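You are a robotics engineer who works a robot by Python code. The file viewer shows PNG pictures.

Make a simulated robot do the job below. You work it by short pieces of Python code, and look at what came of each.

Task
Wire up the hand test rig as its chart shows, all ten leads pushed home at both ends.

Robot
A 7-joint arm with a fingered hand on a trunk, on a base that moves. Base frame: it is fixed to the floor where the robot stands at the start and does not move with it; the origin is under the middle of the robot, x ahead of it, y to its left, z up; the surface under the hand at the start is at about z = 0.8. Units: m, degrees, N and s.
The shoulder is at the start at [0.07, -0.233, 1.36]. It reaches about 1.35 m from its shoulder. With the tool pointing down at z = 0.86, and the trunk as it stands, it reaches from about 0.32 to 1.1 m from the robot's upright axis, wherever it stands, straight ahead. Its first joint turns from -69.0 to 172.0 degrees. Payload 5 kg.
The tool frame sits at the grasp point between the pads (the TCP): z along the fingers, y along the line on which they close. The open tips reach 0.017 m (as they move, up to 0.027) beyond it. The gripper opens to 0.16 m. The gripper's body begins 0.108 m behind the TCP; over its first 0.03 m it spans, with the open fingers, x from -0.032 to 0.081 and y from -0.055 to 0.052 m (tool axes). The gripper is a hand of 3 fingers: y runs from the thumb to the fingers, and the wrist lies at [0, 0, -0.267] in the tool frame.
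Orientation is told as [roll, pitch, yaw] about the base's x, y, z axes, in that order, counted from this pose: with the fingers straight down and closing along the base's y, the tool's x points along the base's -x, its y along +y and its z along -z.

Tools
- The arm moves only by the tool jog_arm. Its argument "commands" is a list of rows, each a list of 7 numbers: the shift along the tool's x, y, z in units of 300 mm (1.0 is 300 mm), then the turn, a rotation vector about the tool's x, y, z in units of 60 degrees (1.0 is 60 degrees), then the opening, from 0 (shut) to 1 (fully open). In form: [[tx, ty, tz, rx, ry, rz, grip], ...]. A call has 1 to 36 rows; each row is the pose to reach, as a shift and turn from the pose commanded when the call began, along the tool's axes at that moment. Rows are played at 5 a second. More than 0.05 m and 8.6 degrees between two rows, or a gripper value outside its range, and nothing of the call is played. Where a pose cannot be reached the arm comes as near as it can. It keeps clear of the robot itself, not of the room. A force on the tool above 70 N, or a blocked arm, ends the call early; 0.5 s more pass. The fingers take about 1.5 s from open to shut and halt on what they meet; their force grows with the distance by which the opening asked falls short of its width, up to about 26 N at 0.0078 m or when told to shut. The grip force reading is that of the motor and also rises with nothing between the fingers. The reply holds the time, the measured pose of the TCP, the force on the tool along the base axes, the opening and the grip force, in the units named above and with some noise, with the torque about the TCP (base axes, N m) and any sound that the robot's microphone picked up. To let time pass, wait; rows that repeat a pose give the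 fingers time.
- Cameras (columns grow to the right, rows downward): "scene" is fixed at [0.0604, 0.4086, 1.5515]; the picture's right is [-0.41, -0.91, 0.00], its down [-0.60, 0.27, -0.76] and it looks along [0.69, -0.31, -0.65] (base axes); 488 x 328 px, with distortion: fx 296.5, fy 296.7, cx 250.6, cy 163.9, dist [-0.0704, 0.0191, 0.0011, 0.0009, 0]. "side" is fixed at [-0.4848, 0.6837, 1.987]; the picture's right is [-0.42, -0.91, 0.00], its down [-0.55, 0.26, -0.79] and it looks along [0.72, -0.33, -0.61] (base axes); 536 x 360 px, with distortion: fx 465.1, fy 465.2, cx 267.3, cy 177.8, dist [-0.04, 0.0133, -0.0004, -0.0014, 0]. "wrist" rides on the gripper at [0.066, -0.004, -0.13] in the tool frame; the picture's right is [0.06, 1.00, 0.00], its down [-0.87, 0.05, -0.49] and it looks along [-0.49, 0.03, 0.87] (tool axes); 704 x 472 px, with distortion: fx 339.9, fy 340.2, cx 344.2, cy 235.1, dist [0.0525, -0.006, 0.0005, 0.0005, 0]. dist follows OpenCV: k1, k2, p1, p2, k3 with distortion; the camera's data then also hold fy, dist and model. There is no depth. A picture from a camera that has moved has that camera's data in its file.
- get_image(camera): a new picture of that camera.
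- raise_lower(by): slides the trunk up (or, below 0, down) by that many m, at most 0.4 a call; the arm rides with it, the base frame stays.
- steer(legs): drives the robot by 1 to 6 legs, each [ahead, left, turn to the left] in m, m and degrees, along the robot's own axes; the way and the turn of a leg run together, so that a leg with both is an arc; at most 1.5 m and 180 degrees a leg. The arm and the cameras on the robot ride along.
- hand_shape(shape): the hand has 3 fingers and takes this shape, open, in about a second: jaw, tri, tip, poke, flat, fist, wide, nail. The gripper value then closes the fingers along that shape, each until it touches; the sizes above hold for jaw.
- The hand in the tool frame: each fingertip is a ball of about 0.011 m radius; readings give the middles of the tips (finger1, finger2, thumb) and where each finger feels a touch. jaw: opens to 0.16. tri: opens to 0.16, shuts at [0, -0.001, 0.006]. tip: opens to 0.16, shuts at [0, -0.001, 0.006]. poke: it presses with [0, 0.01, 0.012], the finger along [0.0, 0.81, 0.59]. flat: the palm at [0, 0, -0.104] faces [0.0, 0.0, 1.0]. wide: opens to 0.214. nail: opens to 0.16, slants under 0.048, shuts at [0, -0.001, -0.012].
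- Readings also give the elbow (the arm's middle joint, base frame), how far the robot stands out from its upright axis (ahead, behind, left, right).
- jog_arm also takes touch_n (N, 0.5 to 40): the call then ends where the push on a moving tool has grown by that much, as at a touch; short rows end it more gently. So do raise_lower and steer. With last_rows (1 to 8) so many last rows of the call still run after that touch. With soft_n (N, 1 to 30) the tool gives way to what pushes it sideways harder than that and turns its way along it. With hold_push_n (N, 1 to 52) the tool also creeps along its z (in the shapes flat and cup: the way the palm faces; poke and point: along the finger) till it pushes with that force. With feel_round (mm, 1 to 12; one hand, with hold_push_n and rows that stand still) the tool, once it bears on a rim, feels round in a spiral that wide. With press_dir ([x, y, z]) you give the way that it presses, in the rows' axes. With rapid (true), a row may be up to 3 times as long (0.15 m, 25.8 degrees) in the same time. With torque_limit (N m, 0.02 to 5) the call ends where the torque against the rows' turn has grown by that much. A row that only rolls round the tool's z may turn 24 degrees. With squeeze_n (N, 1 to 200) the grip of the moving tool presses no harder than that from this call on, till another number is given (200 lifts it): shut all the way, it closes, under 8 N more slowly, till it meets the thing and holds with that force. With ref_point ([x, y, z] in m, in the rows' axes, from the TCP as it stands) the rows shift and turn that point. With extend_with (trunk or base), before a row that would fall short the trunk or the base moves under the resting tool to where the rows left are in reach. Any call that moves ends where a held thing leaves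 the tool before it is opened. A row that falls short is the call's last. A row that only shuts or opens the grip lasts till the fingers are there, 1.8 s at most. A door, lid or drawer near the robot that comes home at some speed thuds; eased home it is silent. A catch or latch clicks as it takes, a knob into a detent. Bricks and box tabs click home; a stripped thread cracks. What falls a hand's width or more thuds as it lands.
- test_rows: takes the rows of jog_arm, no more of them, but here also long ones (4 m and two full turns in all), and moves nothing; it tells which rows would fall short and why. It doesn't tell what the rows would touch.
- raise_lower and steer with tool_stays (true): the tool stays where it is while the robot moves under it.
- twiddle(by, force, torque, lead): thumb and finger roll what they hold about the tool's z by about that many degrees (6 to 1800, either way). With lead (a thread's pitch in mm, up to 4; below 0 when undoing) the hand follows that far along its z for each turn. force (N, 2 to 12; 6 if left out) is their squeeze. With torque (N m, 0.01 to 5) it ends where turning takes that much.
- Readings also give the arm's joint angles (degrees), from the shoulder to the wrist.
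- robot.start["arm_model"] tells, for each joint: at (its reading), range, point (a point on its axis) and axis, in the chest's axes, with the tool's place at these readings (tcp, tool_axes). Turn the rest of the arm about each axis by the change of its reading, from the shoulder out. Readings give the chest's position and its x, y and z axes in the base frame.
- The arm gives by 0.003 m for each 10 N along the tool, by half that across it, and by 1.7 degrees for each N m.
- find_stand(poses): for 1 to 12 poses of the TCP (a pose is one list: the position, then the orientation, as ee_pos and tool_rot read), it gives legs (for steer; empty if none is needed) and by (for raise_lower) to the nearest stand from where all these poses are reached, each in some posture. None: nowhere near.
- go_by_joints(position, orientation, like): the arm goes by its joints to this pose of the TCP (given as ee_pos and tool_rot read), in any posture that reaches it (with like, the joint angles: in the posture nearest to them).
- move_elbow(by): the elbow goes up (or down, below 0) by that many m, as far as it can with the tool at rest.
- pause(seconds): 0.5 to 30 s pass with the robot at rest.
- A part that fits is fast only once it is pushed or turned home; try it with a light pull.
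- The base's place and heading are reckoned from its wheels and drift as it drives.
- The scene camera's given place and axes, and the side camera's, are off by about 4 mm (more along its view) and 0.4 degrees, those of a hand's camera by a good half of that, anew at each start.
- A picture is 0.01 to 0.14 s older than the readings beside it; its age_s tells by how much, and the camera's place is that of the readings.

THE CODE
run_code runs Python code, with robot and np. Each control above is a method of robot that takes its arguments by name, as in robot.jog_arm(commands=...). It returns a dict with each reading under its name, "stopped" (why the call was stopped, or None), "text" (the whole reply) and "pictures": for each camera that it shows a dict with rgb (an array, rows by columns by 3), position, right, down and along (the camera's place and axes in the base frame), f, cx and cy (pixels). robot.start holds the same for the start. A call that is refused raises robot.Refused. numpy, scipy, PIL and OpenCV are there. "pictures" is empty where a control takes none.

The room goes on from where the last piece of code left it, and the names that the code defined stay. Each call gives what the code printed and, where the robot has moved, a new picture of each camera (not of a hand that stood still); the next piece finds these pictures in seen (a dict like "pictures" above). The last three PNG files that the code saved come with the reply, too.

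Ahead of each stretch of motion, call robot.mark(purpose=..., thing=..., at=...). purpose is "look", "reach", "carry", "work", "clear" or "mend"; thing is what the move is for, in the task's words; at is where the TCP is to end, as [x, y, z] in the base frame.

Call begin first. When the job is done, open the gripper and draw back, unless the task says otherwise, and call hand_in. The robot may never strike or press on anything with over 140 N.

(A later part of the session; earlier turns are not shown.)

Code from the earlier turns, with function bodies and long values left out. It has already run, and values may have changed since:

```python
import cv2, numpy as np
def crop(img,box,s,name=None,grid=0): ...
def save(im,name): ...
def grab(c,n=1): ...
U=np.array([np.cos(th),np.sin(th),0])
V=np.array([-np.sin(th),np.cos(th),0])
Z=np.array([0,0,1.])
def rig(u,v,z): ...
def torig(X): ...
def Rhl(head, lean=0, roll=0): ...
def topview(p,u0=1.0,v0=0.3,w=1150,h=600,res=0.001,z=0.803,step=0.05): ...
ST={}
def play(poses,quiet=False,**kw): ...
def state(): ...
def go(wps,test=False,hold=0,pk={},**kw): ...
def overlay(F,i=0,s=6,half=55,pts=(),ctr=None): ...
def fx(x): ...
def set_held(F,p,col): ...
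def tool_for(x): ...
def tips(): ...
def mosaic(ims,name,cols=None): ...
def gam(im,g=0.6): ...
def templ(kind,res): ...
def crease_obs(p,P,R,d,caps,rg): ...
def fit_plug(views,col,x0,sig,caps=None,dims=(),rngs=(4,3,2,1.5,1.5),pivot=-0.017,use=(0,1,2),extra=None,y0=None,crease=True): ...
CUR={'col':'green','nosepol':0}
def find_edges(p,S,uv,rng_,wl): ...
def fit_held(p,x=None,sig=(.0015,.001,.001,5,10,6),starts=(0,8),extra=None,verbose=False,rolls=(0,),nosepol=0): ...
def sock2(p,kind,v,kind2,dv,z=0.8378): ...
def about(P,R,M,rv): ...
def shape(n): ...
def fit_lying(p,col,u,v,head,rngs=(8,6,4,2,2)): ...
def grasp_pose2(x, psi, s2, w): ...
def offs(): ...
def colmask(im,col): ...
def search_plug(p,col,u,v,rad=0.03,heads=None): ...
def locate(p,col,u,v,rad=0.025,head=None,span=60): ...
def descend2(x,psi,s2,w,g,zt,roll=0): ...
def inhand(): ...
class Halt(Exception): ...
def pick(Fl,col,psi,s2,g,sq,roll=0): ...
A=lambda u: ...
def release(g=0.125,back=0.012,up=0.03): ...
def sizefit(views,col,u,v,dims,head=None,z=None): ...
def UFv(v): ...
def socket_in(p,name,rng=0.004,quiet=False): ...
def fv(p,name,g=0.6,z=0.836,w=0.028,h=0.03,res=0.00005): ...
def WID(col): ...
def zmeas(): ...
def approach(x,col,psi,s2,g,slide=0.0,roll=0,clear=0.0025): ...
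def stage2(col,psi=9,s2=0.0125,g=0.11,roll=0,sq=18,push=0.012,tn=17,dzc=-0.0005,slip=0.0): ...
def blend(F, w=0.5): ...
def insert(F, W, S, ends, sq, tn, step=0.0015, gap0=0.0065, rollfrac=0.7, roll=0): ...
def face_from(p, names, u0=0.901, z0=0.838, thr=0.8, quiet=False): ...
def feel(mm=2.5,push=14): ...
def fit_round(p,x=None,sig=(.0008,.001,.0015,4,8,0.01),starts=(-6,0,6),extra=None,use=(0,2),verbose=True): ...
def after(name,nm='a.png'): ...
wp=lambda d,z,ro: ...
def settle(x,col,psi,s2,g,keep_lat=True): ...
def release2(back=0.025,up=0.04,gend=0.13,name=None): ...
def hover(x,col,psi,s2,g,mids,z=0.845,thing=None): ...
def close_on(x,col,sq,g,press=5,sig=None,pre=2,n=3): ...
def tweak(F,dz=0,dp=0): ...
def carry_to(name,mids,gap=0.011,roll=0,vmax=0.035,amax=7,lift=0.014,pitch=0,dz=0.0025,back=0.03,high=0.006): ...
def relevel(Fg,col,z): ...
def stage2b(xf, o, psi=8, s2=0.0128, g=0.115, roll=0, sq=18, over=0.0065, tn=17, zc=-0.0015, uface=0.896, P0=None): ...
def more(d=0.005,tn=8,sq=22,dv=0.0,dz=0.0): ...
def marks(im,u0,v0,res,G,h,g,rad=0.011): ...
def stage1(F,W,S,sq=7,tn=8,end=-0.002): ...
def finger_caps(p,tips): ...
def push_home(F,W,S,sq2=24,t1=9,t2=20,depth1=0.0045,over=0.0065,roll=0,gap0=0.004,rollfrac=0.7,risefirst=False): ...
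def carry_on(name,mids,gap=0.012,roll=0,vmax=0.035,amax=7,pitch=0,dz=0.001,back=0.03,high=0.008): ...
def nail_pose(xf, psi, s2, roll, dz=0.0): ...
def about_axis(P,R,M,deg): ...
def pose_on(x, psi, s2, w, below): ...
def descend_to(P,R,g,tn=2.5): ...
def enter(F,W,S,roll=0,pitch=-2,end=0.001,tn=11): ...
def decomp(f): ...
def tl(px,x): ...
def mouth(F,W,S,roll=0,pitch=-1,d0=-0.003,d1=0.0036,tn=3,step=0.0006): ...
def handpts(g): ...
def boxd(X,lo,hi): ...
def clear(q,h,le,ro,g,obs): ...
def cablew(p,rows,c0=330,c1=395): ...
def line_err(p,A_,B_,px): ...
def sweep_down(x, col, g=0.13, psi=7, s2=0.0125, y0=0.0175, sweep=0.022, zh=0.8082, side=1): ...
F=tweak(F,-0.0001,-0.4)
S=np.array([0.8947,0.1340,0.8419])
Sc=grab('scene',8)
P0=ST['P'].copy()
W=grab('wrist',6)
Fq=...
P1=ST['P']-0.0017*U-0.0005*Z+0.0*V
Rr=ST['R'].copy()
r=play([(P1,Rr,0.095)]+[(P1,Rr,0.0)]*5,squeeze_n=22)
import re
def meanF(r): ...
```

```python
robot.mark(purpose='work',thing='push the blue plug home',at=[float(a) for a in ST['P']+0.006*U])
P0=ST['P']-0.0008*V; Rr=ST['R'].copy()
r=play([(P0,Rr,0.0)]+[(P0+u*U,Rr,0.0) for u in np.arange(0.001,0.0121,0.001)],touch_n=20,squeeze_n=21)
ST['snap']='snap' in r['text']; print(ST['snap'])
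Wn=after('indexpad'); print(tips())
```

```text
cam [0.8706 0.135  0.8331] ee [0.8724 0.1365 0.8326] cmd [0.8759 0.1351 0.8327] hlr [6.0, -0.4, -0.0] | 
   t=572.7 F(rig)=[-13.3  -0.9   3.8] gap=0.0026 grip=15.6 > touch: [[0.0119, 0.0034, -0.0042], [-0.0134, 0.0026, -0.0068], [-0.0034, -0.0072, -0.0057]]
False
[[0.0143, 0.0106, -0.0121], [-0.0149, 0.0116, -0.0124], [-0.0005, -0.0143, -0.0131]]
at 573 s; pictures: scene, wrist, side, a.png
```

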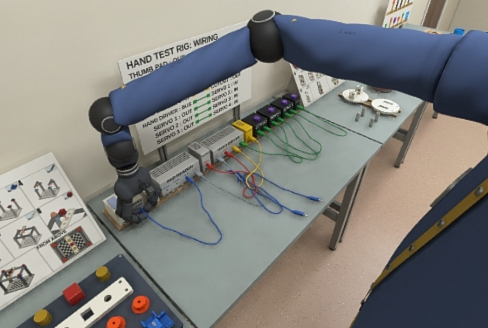

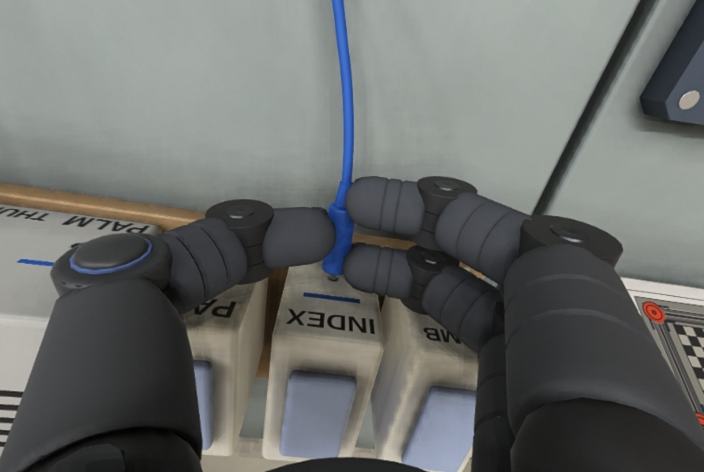

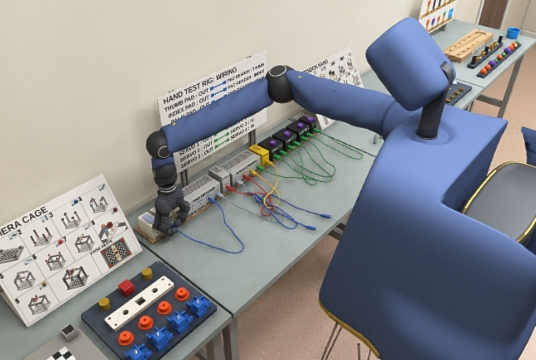

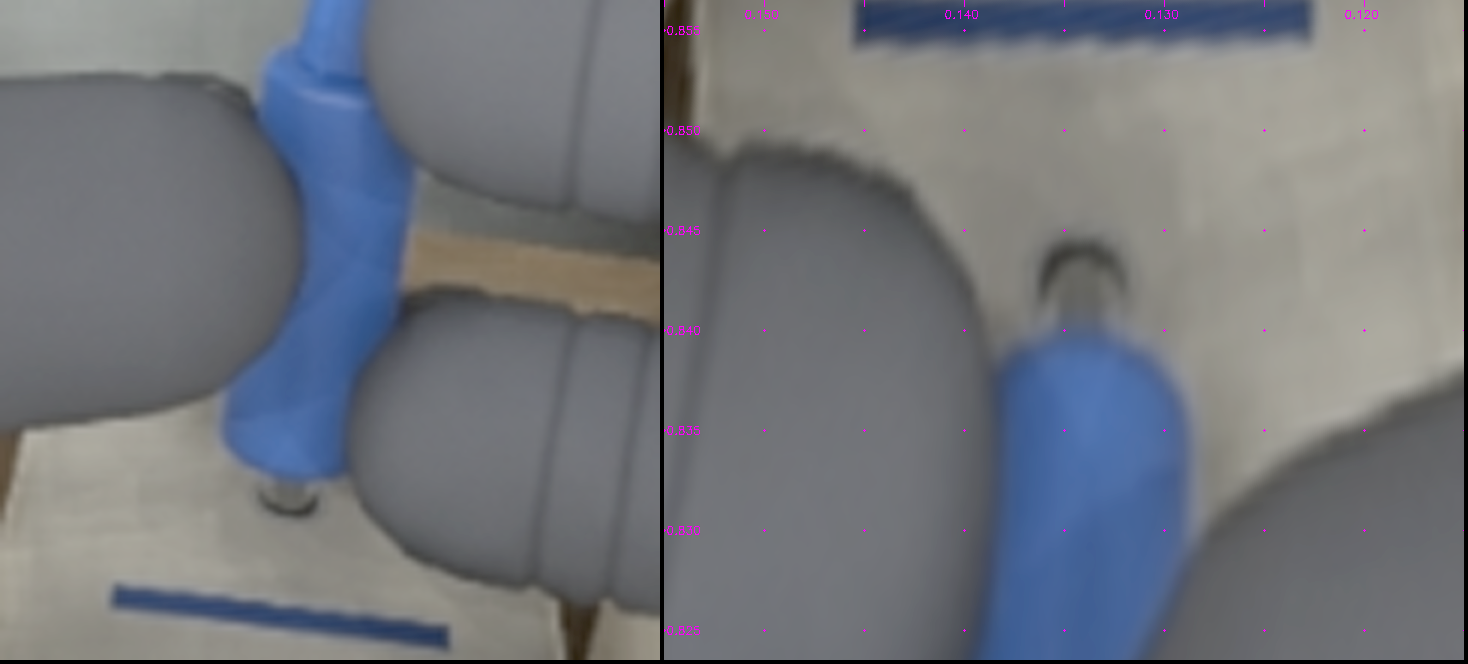

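```python
robot.mark(purpose='mend',thing='regrip the blue plug in the index pad socket',at=[float(a) for a in rig(0.8637,0.1353,0.836)])
P0=ST['P']-0.005*U+0.001*Z; Rr=ST['R'].copy(); P1=rig(0.8637,0.1353,0.8360)
r=play([(P0,Rr,0.0),(P0,Rr,0.06),(P0,Rr,0.095),((P0+P1)/2,Rr,0.095),(P1,Rr,0.095),(P1,Rr,0.095)]+[(P1,Rr,0.0)]*5,squeeze_n=24)
print(tips(),meanF(r))
Wn=after('indexpad')
```

```text
cam [0.863  0.1343 0.8342] ee [0.8645 0.1357 0.835 ] cmd [0.8637 0.1353 0.836 ] hlr [5.8, -0.2, 0.0] | 
   t=576.3 F(rig)=[-1.1 -2.3 -0.2] gap=0.001 grip=24.5 > mean force: [-0.09, -0.63, 0.23] > touch: [[0.0086, 0.0035, -0.002], [-0.0102, 0.0038, -0.0034], [-0.0054, -0.0057, -0.0033]]
[[0.0143, 0.0106, -0.0121], [-0.0152, 0.0117, -0.0119], [-0.0001, -0.0143, -0.0143]] [-0.33469254 -0.54127711  0.23      ]
at 576 s; pictures: scene, wrist, side, a.png
```

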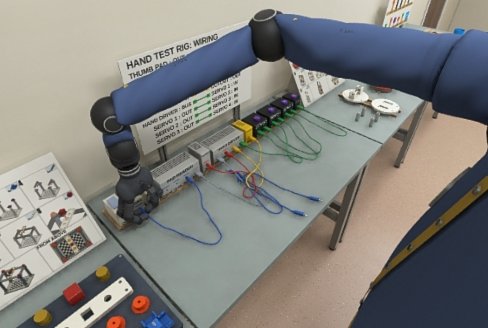

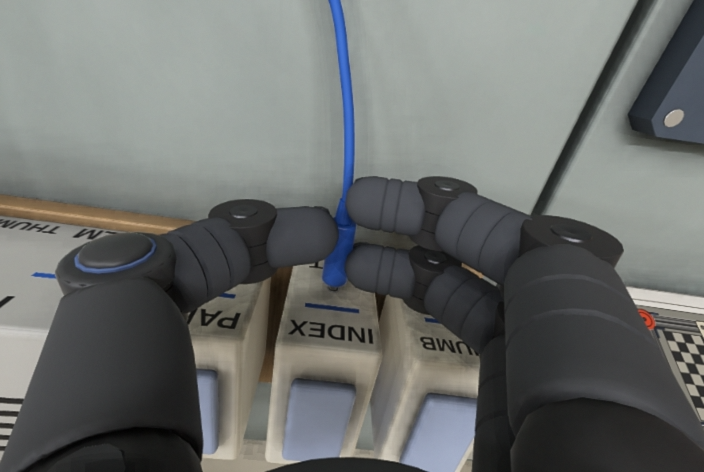

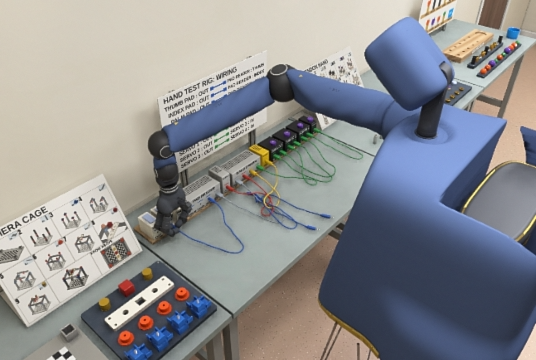

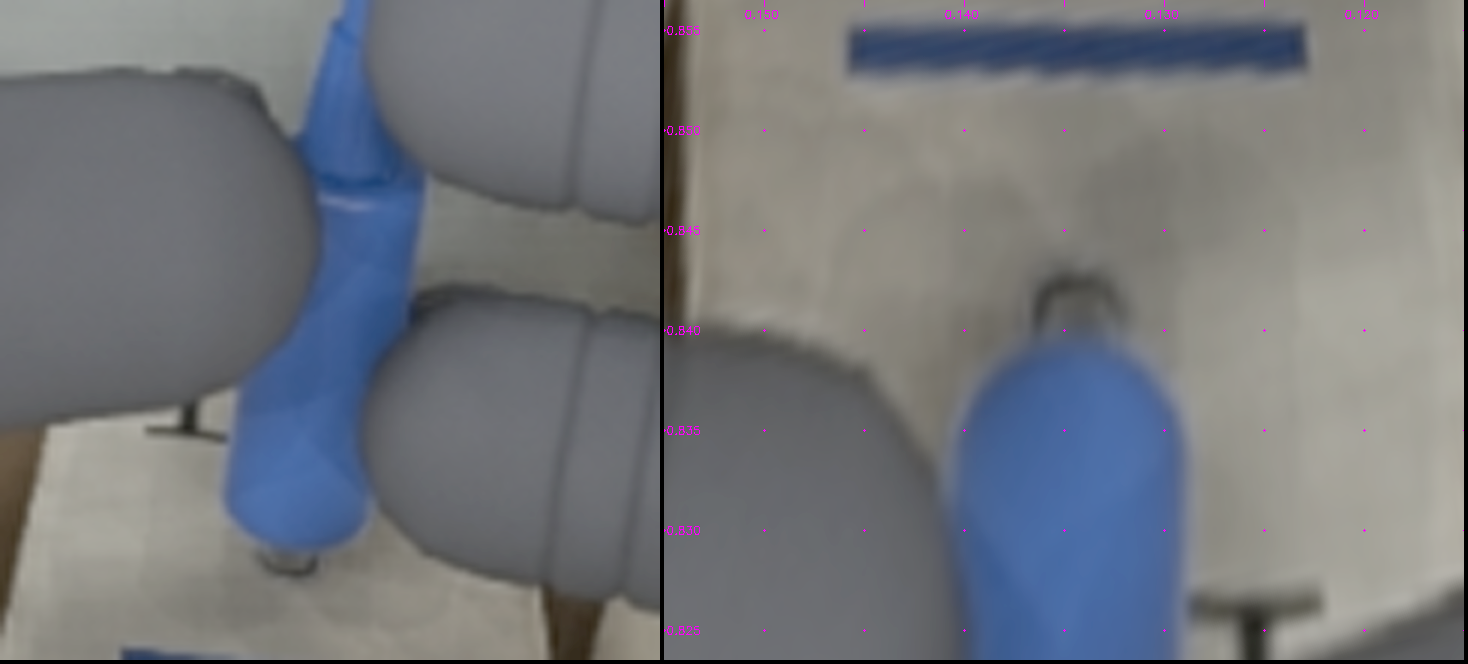

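```python
robot.mark(purpose='work',thing='push the blue plug home',at=[float(a) for a in ST['P']+0.006*U])
P0=ST['P']-0.0003*V; Rr=ST['R'].copy()
r=play([(P0+u*U,Rr,0.0) for u in (0.001,0.002,0.003,0.004,0.004,0.004,0.004)],touch_n=20)
print(tips(),meanF(r),'snap' in r['text'])
Wn=after('indexpad')
```

```text
cam [0.865  0.1352 0.8342] ee [0.8656 0.1346 0.8345] cmd [0.8677 0.135  0.836 ] hlr [5.9, -0.3, -0.0] | 
   t=577.9 F(rig)=[-8.3 -2.   0.7] gap=0.0008 grip=23.6 > mean force: [-7.37, -5.19, 0.17] > touch: [[0.0097, 0.0032, -0.0041], [-0.0111, 0.0041, -0.0044], [-0.0037, -0.0056, -0.004]]
[[0.0143, 0.0106, -0.0121], [-0.0156, 0.0114, -0.0119], [-0.0001, -0.0143, -0.0143]] [-8.8314048 -1.8053502  0.17     ] False
at 578 s; pictures: scene, wrist, side, a.png
```

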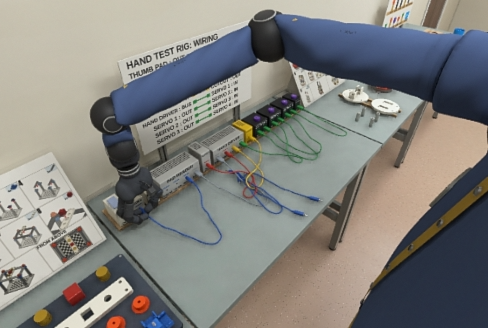

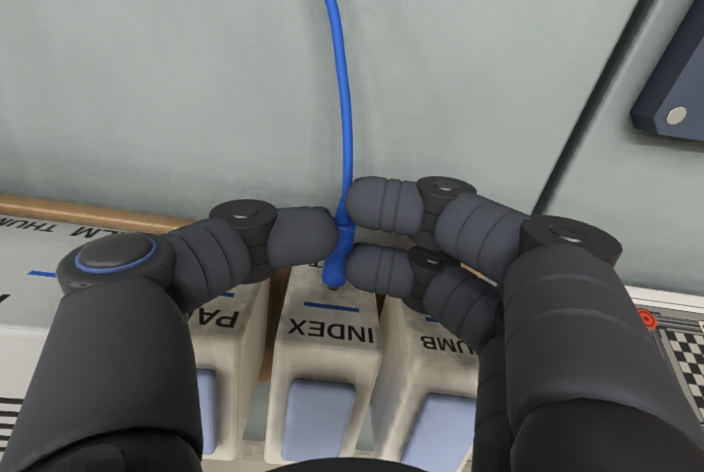

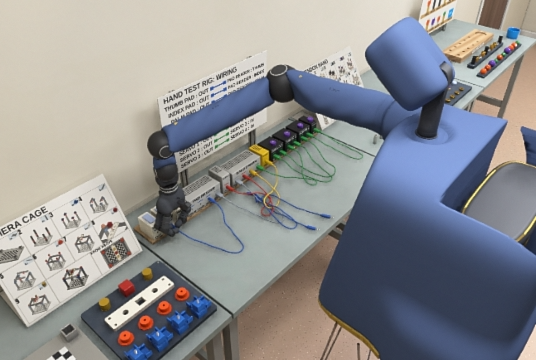

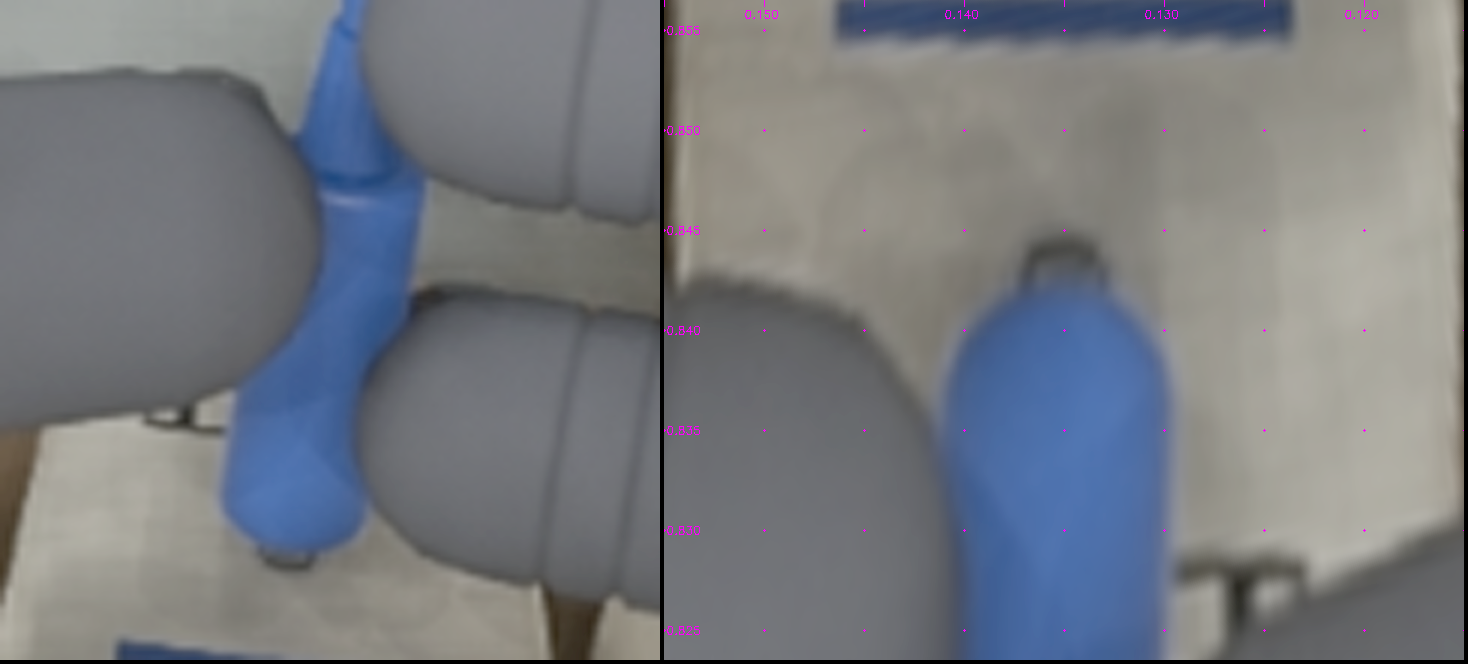

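```python
P0=ST['P'].copy(); Rr=ST['R'].copy()
r=play([(P0+u*U-min(u,0.002)*0.45*V,Rr,0.0) for u in np.arange(0.001,0.0081,0.001)],touch_n=16)
print(tips(),'snap' in r['text'])
Wn=after('indexpad')
```

```text
cam [0.8694 0.1343 0.8339] ee [0.8714 0.1354 0.8338] cmd [0.8757 0.1341 0.836 ] hlr [5.9, -0.4, 0.1] | 
   t=579.8 F(rig)=[-18.2  -1.9   0.6] gap=0.0004 grip=24.2 > touch: [[0.0115, 0.0034, -0.0041], [-0.0109, 0.0036, -0.0037], [-0.0029, -0.0059, -0.0041]] > heard: snap
[[0.0143, 0.0106, -0.0121], [-0.0156, 0.0114, -0.0119], [-0.0001, -0.0143, -0.0143]] True
at 580 s; pictures: scene, wrist, side, a.png
```

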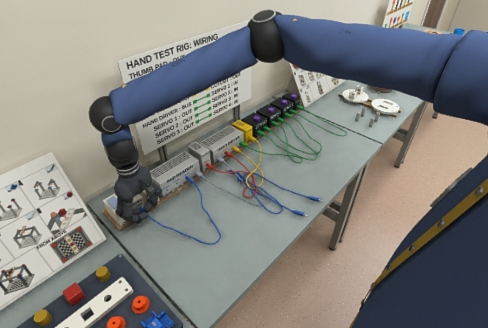

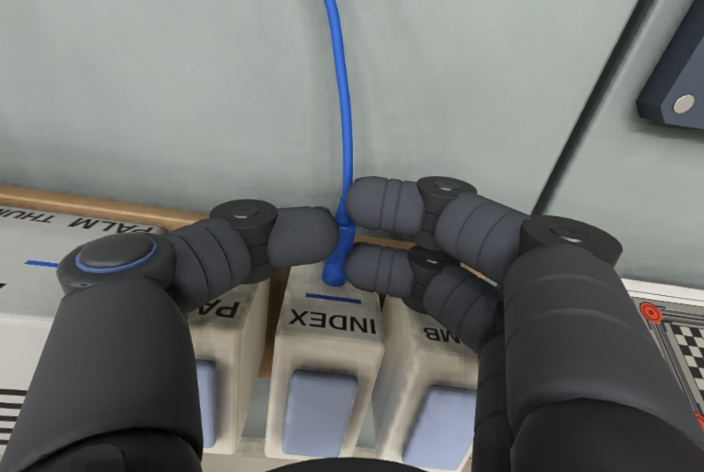

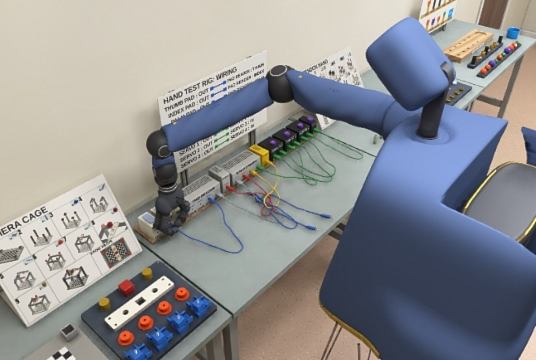

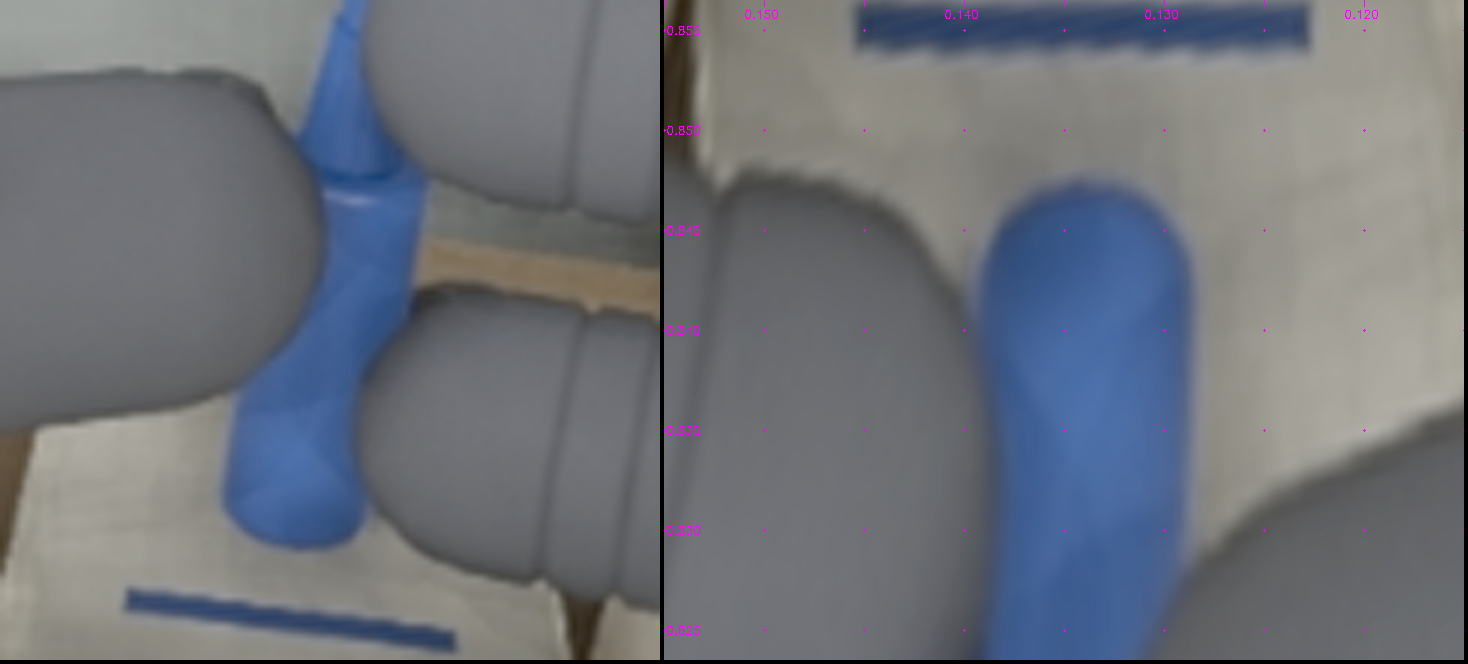

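```python
release2(name='indexpad',gend=0.13)
robot.mark(purpose='reach',thing='second blue lead',at=[float(a) for a in rig(0.53,-0.22,0.80)])
r=go([[0.80,0.04,0.90,25,0,0,0.13],[0.735,-0.20,0.915,90,0,0,0.6]])
W=grab('wrist',6)
save(W['rgb'],'w.png')
save(gam(topview(W,0.90,-0.10,800,1500,0.00025,0.806,0.02),0.8),'t.png')
```

```text
cam [0.8453 0.134  0.8765] ee [0.8465 0.1334 0.8748] cmd [0.8452 0.1341 0.876 ] hlr [6.0, -0.2, 0.1] | 
   t=581.6 F(rig)=[ 0.3 -0.1  0.4] gap=0.0202 grip=0.1 
cam [ 0.7365 -0.2001  0.9143] ee [ 0.7368 -0.2009  0.914 ] cmd [ 0.735 -0.2    0.915] hlr [90.3, -0.0, -0.3] | 
   t=584.7 F(rig)=[ 0.  -0.2  0.5] gap=0.0938 grip=0.1
at 585 s; pictures: scene, wrist, side, w.png, t.png
```

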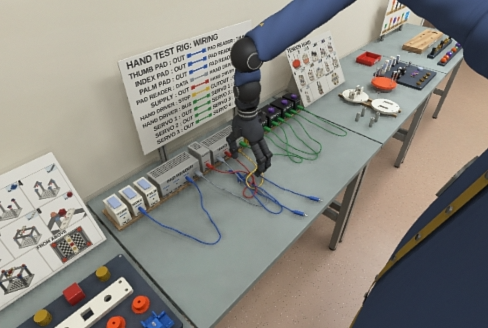

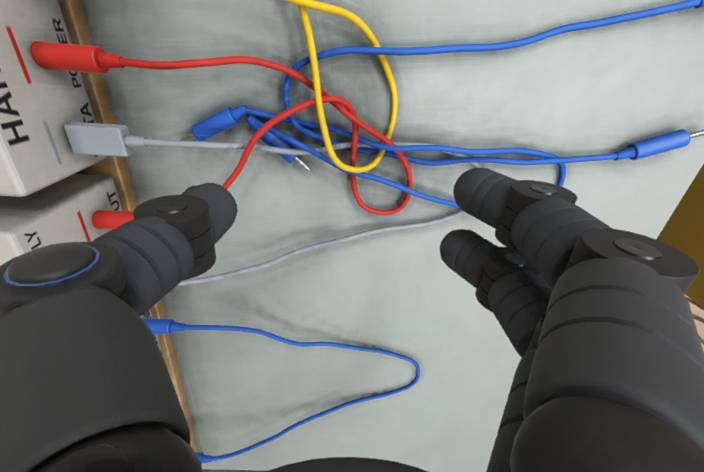

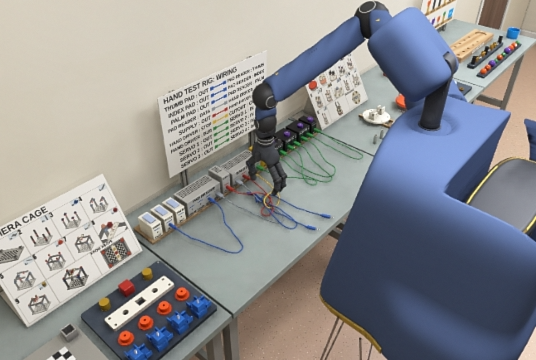

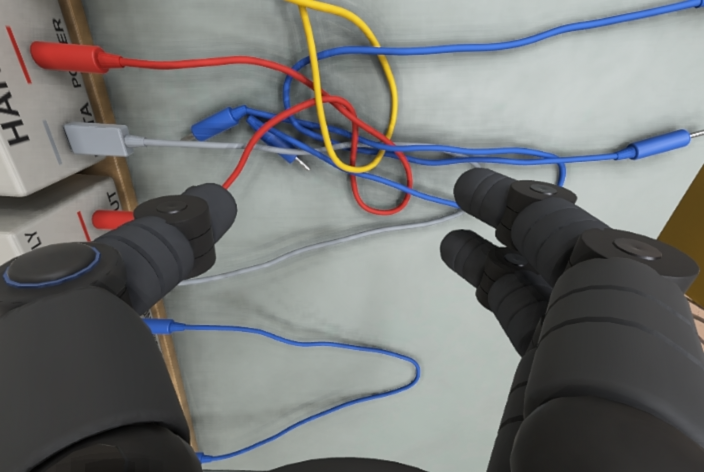

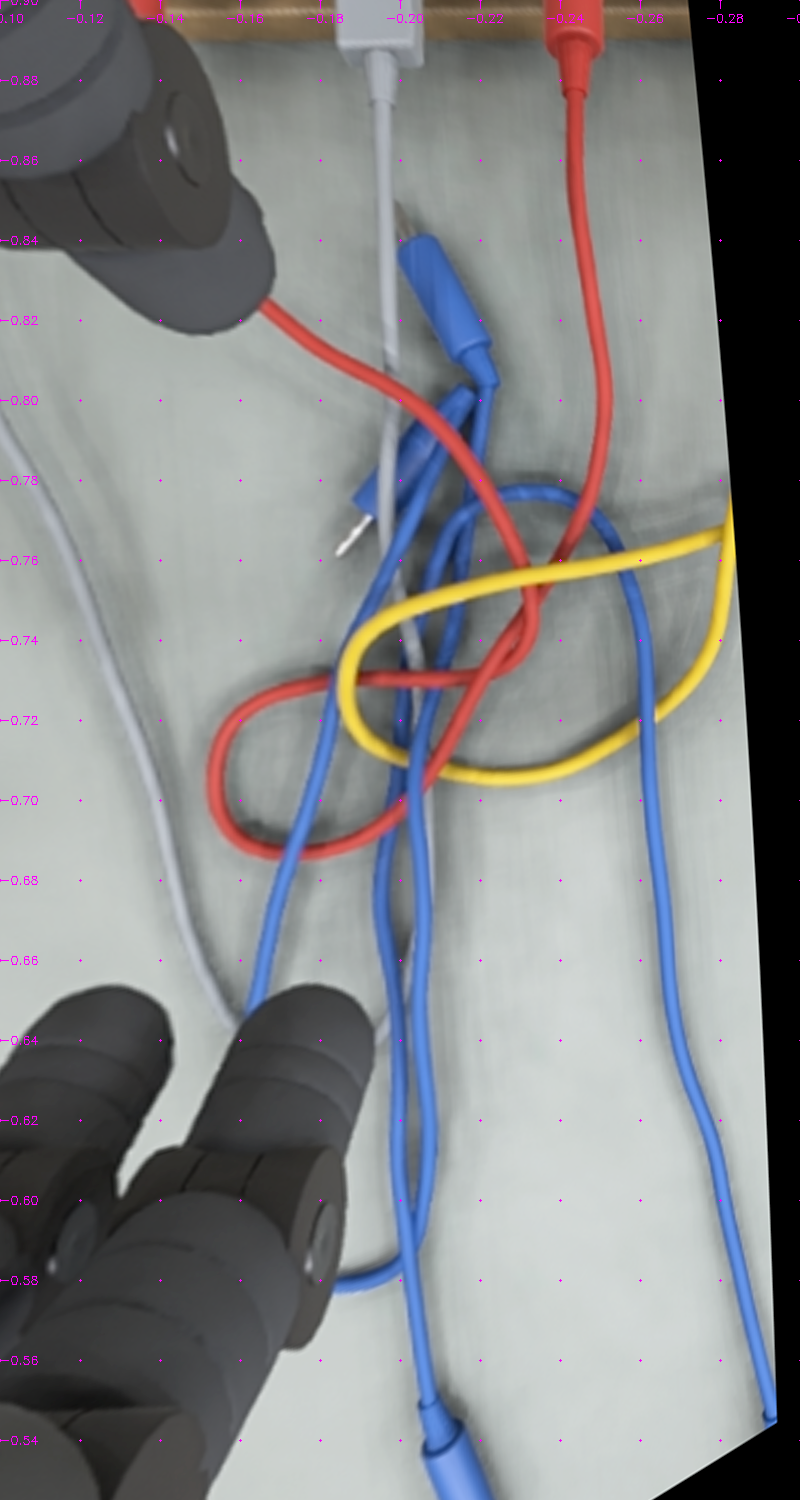

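```python
W=grab('wrist',12)
save(gam(crop(W['rgb'],(230,30,430,225),7),0.8),'c.png')
save(gam(crop(W['rgb'],(420,120,640,220),6),0.8),'c2.png')
```

```text
at 585 s; pictures: c.png, c2.png
```

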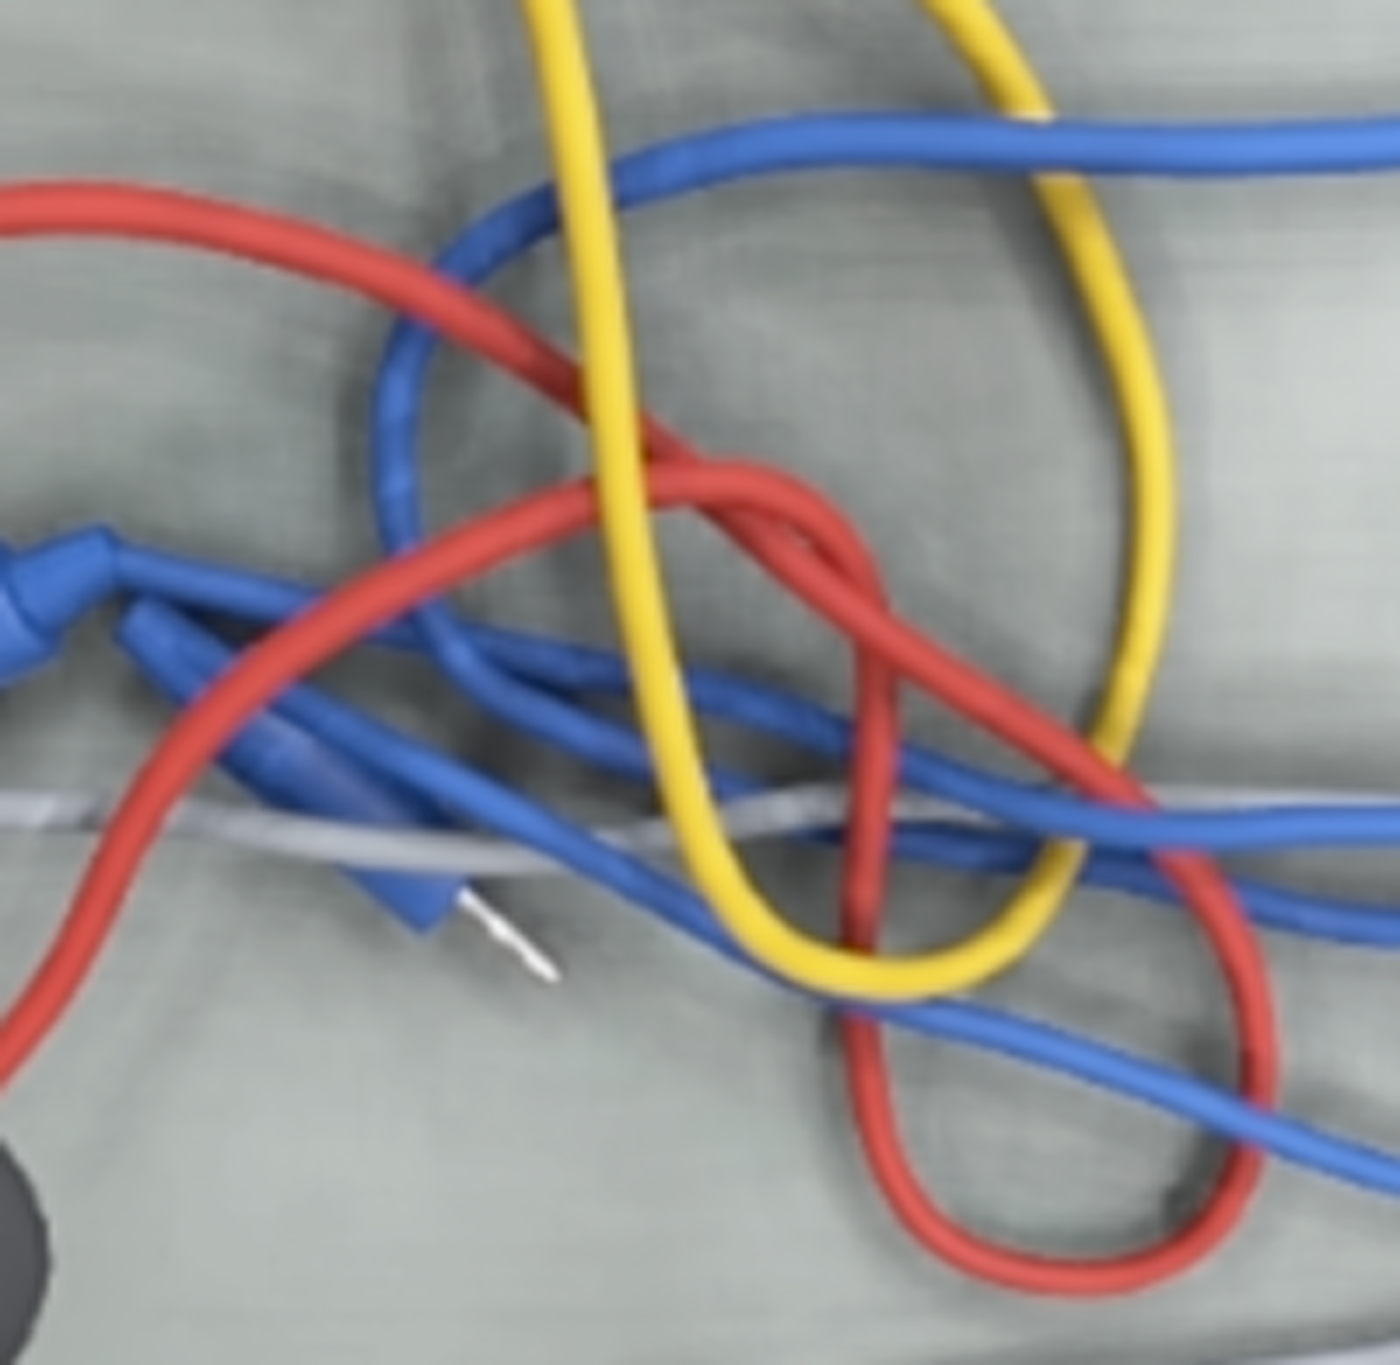

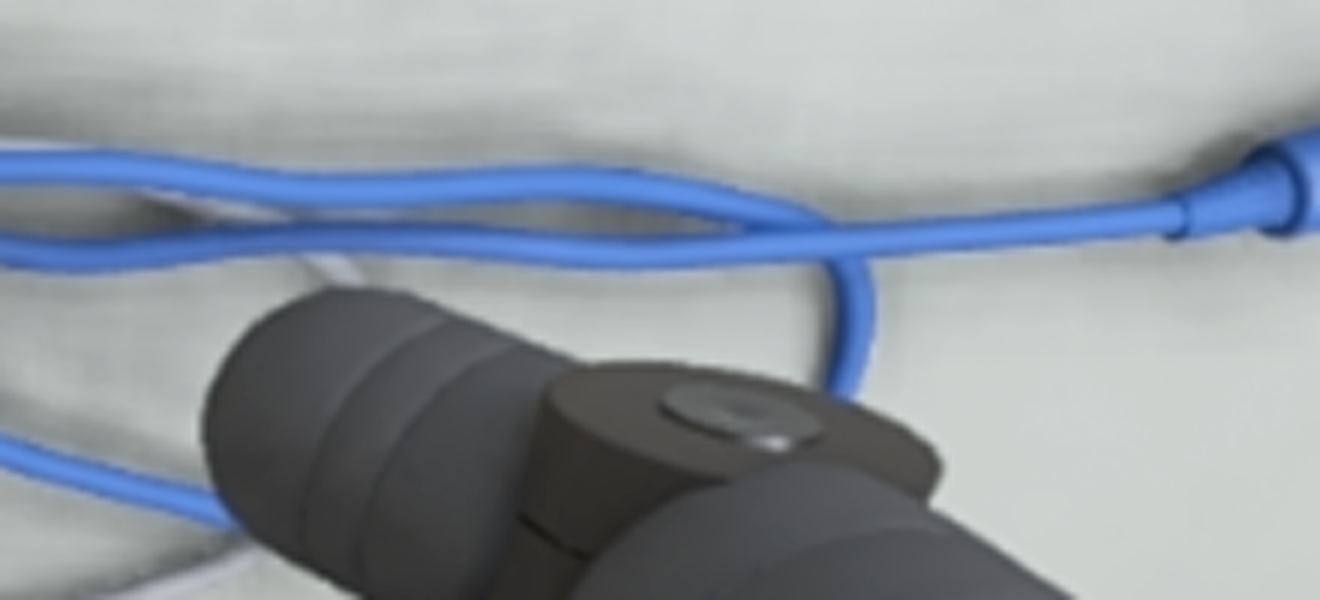

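```python
robot.mark(purpose='reach',thing='bend of the second blue lead, to draw it out of the other cables',at=[float(a) for a in rig(0.578,-0.172,0.80)])
r=go([[0.62,-0.18,0.885,68,0,0,0.2],[0.578,-0.172,0.84,62,0,0,0.15]],pk=dict(vmax=0.03))
W=grab('wrist',4)
im=topview(W,0.66,-0.10,700,640,0.00025,0.803,0.02)
marks(im,0.66,-0.10,0.00025,np.array([0.578,-0.172]),62,0.15)
save(gam(im,0.8),'t.png')
```

```text
cam [ 0.5784 -0.1744  0.8404] ee [ 0.5804 -0.1729  0.8393] cmd [ 0.578 -0.172  0.84 ] hlr [62.3, -0.5, -0.0] | 
   t=587.0 F(rig)=[0.  0.1 0.9] gap=0.025 grip=0.1
at 587 s; pictures: scene, wrist, side, t.png
```

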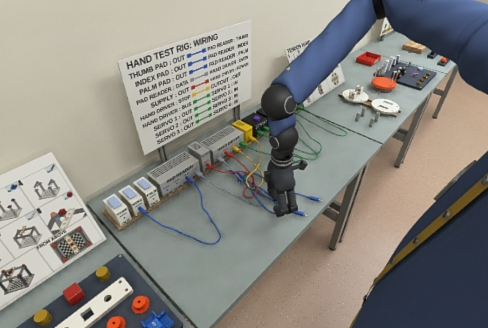

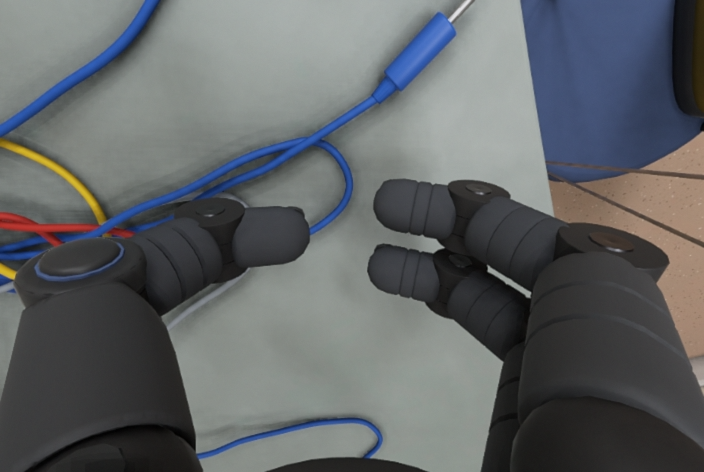

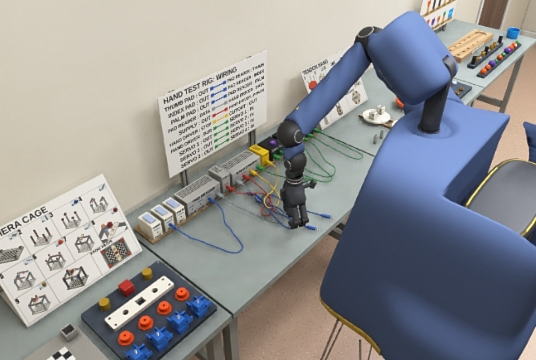

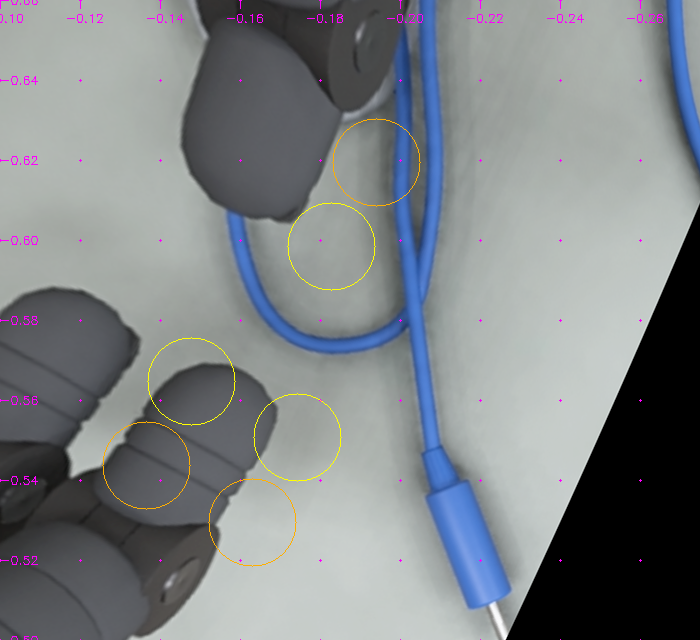

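```python
o=offs(); G=np.array([0.5775,-0.171])+o[:2]
go([[G[0],G[1],0.808+o[2],60,0,0,0.14]],pk=dict(vmax=0.012,ease=(0,1)),quiet=True)
r=go([[G[0],G[1],0.797+o[2],60,0,0,0.14]],pk=dict(vmax=0.004,ease=(0,0)),touch_n=2.5)
r=play([(ST['P'],ST['R'],0.14)]*1+[(ST['P'],ST['R'],0.0)]*4,squeeze_n=10,hold_push_n=3)
print(tips())
s=state()
robot.mark(purpose='work',thing='draw the second blue lead out from among the other cables',at=[float(a) for a in rig(0.53,0.16,0.83)])
r=go([[s[0]-0.008,s[1]+0.006,s[2]+0.012,s[3],0,0,0]],pk=dict(vmax=0.006,ease=(0,0)),touch_n=4)
W=grab('wrist',2); print(tips()); save(gam(crop(W['rgb'],(230,130,460,330),4),0.6),'c.png')
```

```text
cam [ 0.5774 -0.1698  0.7993] ee [ 0.5771 -0.1694  0.7996] cmd [ 0.5774 -0.1698  0.7993] hlr [60.1, -0.4, 0.2] | stopped in row 3: the force on the tool changed by as much as was aske
   t=589.4 F(rig)=[-0.4 -0.5  1.5] gap=0.023 grip=0.0 
cam [ 0.577  -0.1702  0.7998] ee [ 0.5769 -0.169   0.7984] cmd [ 0.577  -0.1702  0.7998] hlr [60.2, -0.5, 0.1] | 
   t=591.6 F(rig)=[-0.9 -1.3  3. ] gap=0.0 grip=9.6 > mean force: [-0.15, 0.05, 3.01] > touch: [[0.0147, 0.0043, -0.0009], [-0.0136, 0.0043, -0.0017], [-0.0003, -0.0092, -0.0019]]
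[[0.0146, 0.0049, -0.0109], [-0.015, 0.005, -0.0102], [0.0004, -0.0096, -0.0124]]
cam [ 0.5689 -0.1628  0.8091] ee [ 0.5699 -0.1625  0.8104] cmd [ 0.569  -0.1642  0.8118] hlr [60.3, -0.1, -0.3] | 
   t=592.7 F(rig)=[-1.   0.3  0.3] gap=0.0 grip=10.2 
[[0.0156, 0.0038, -0.0116], [-0.015, 0.005, -0.0102], [0.0004, -0.0096, -0.0124]]
at 593 s; pictures: scene, wrist, side, c.png
```

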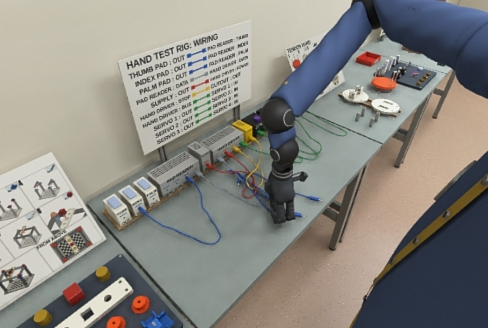

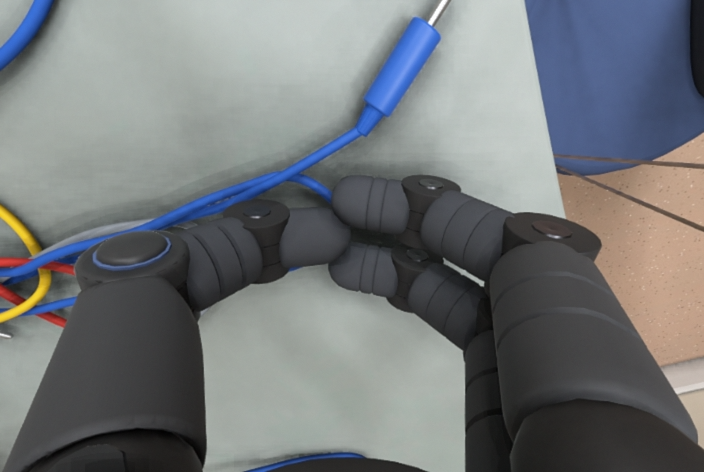

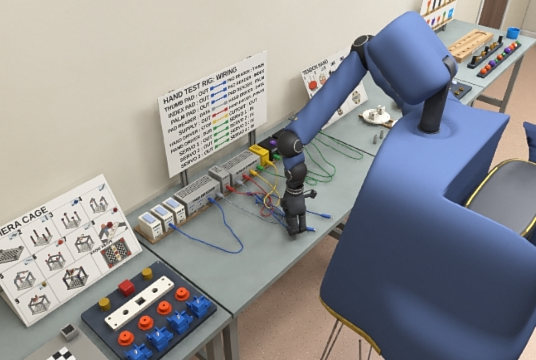

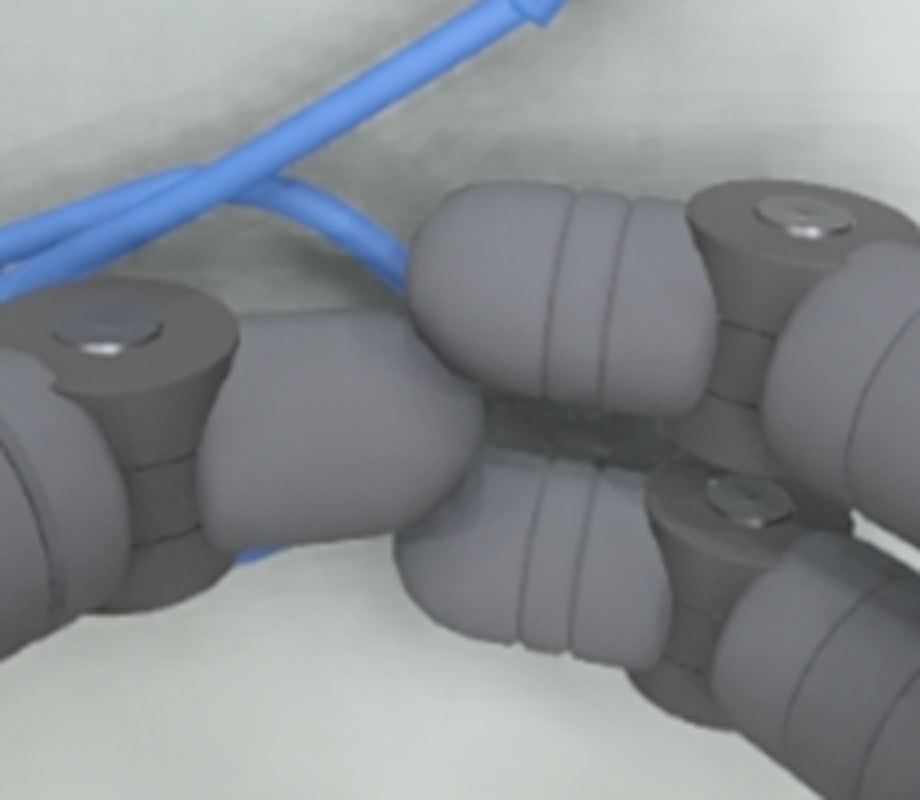

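```python
W=grab('wrist',4)
im=topview(W,0.66,-0.10,700,640,0.00025,0.803,0.02)
Sc=grab('scene',6)
save(gam(im,0.8),'t.png'); save(crop(Sc['rgb'],(220,150,330,240),9),'s.png')
```

```text
at 593 s; pictures: t.png, s.png
```

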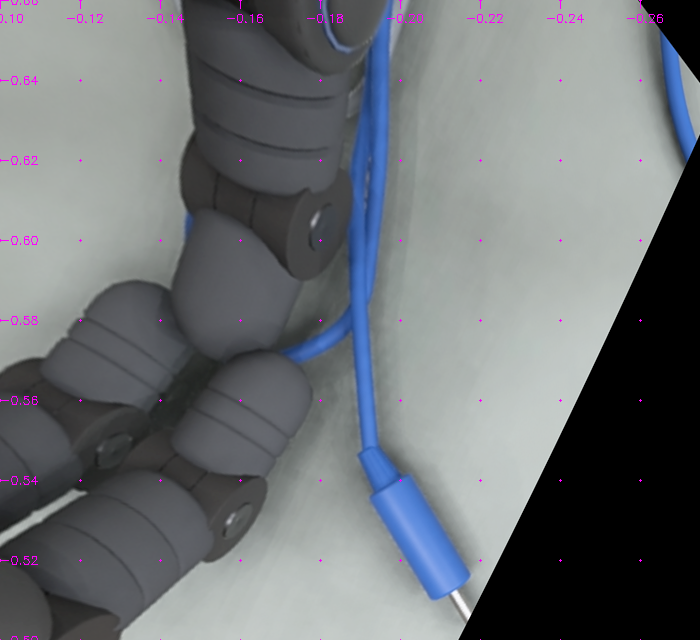

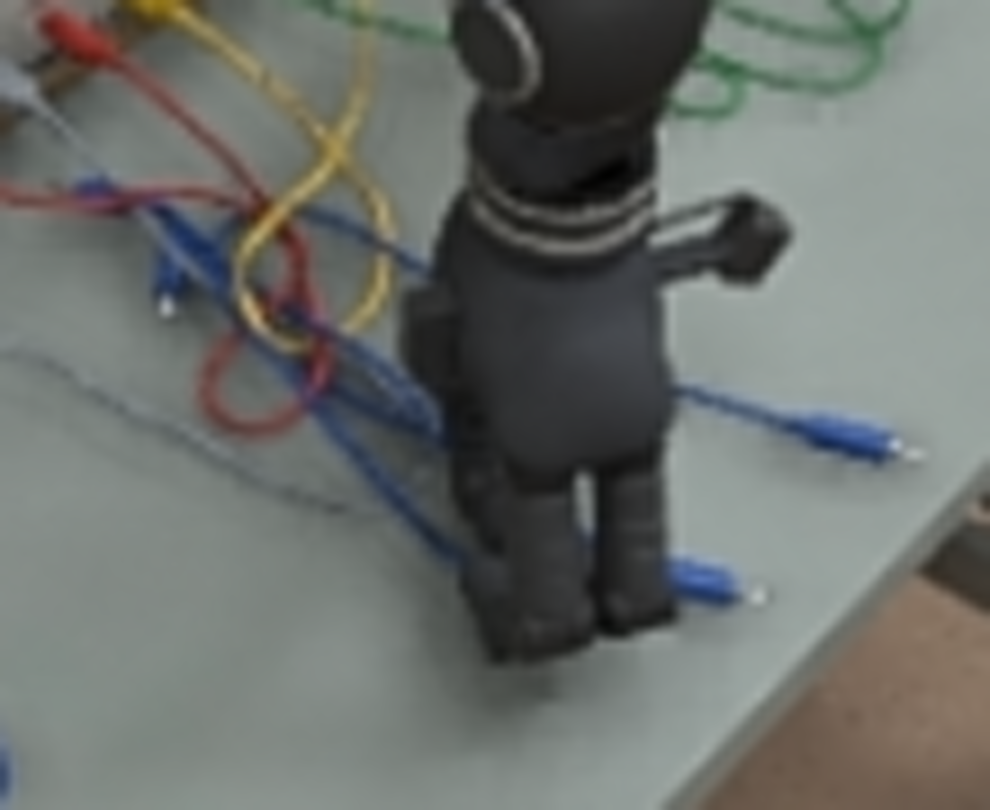

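```python
s=state()
r=go([[0.535,-0.12,0.812,52,0,0,0],[0.52,-0.05,0.812,42,0,0,0]],pk=dict(vmax=0.005,ease=(1,1)),touch_n=4)
Sc=grab('scene',6)
save(crop(Sc['rgb'],(170,130,330,260),7),'s.png')
```

```text
cam [ 0.5204 -0.0501  0.8095] ee [ 0.5209 -0.0499  0.8109] cmd [ 0.52  -0.05   0.812] hlr [42.0, 0.0, 0.1] | 
   t=598.5 F(rig)=[ 0.4 -0.3 -0.2] gap=0.0 grip=10.3
at 599 s; pictures: scene, wrist, side, s.png
```

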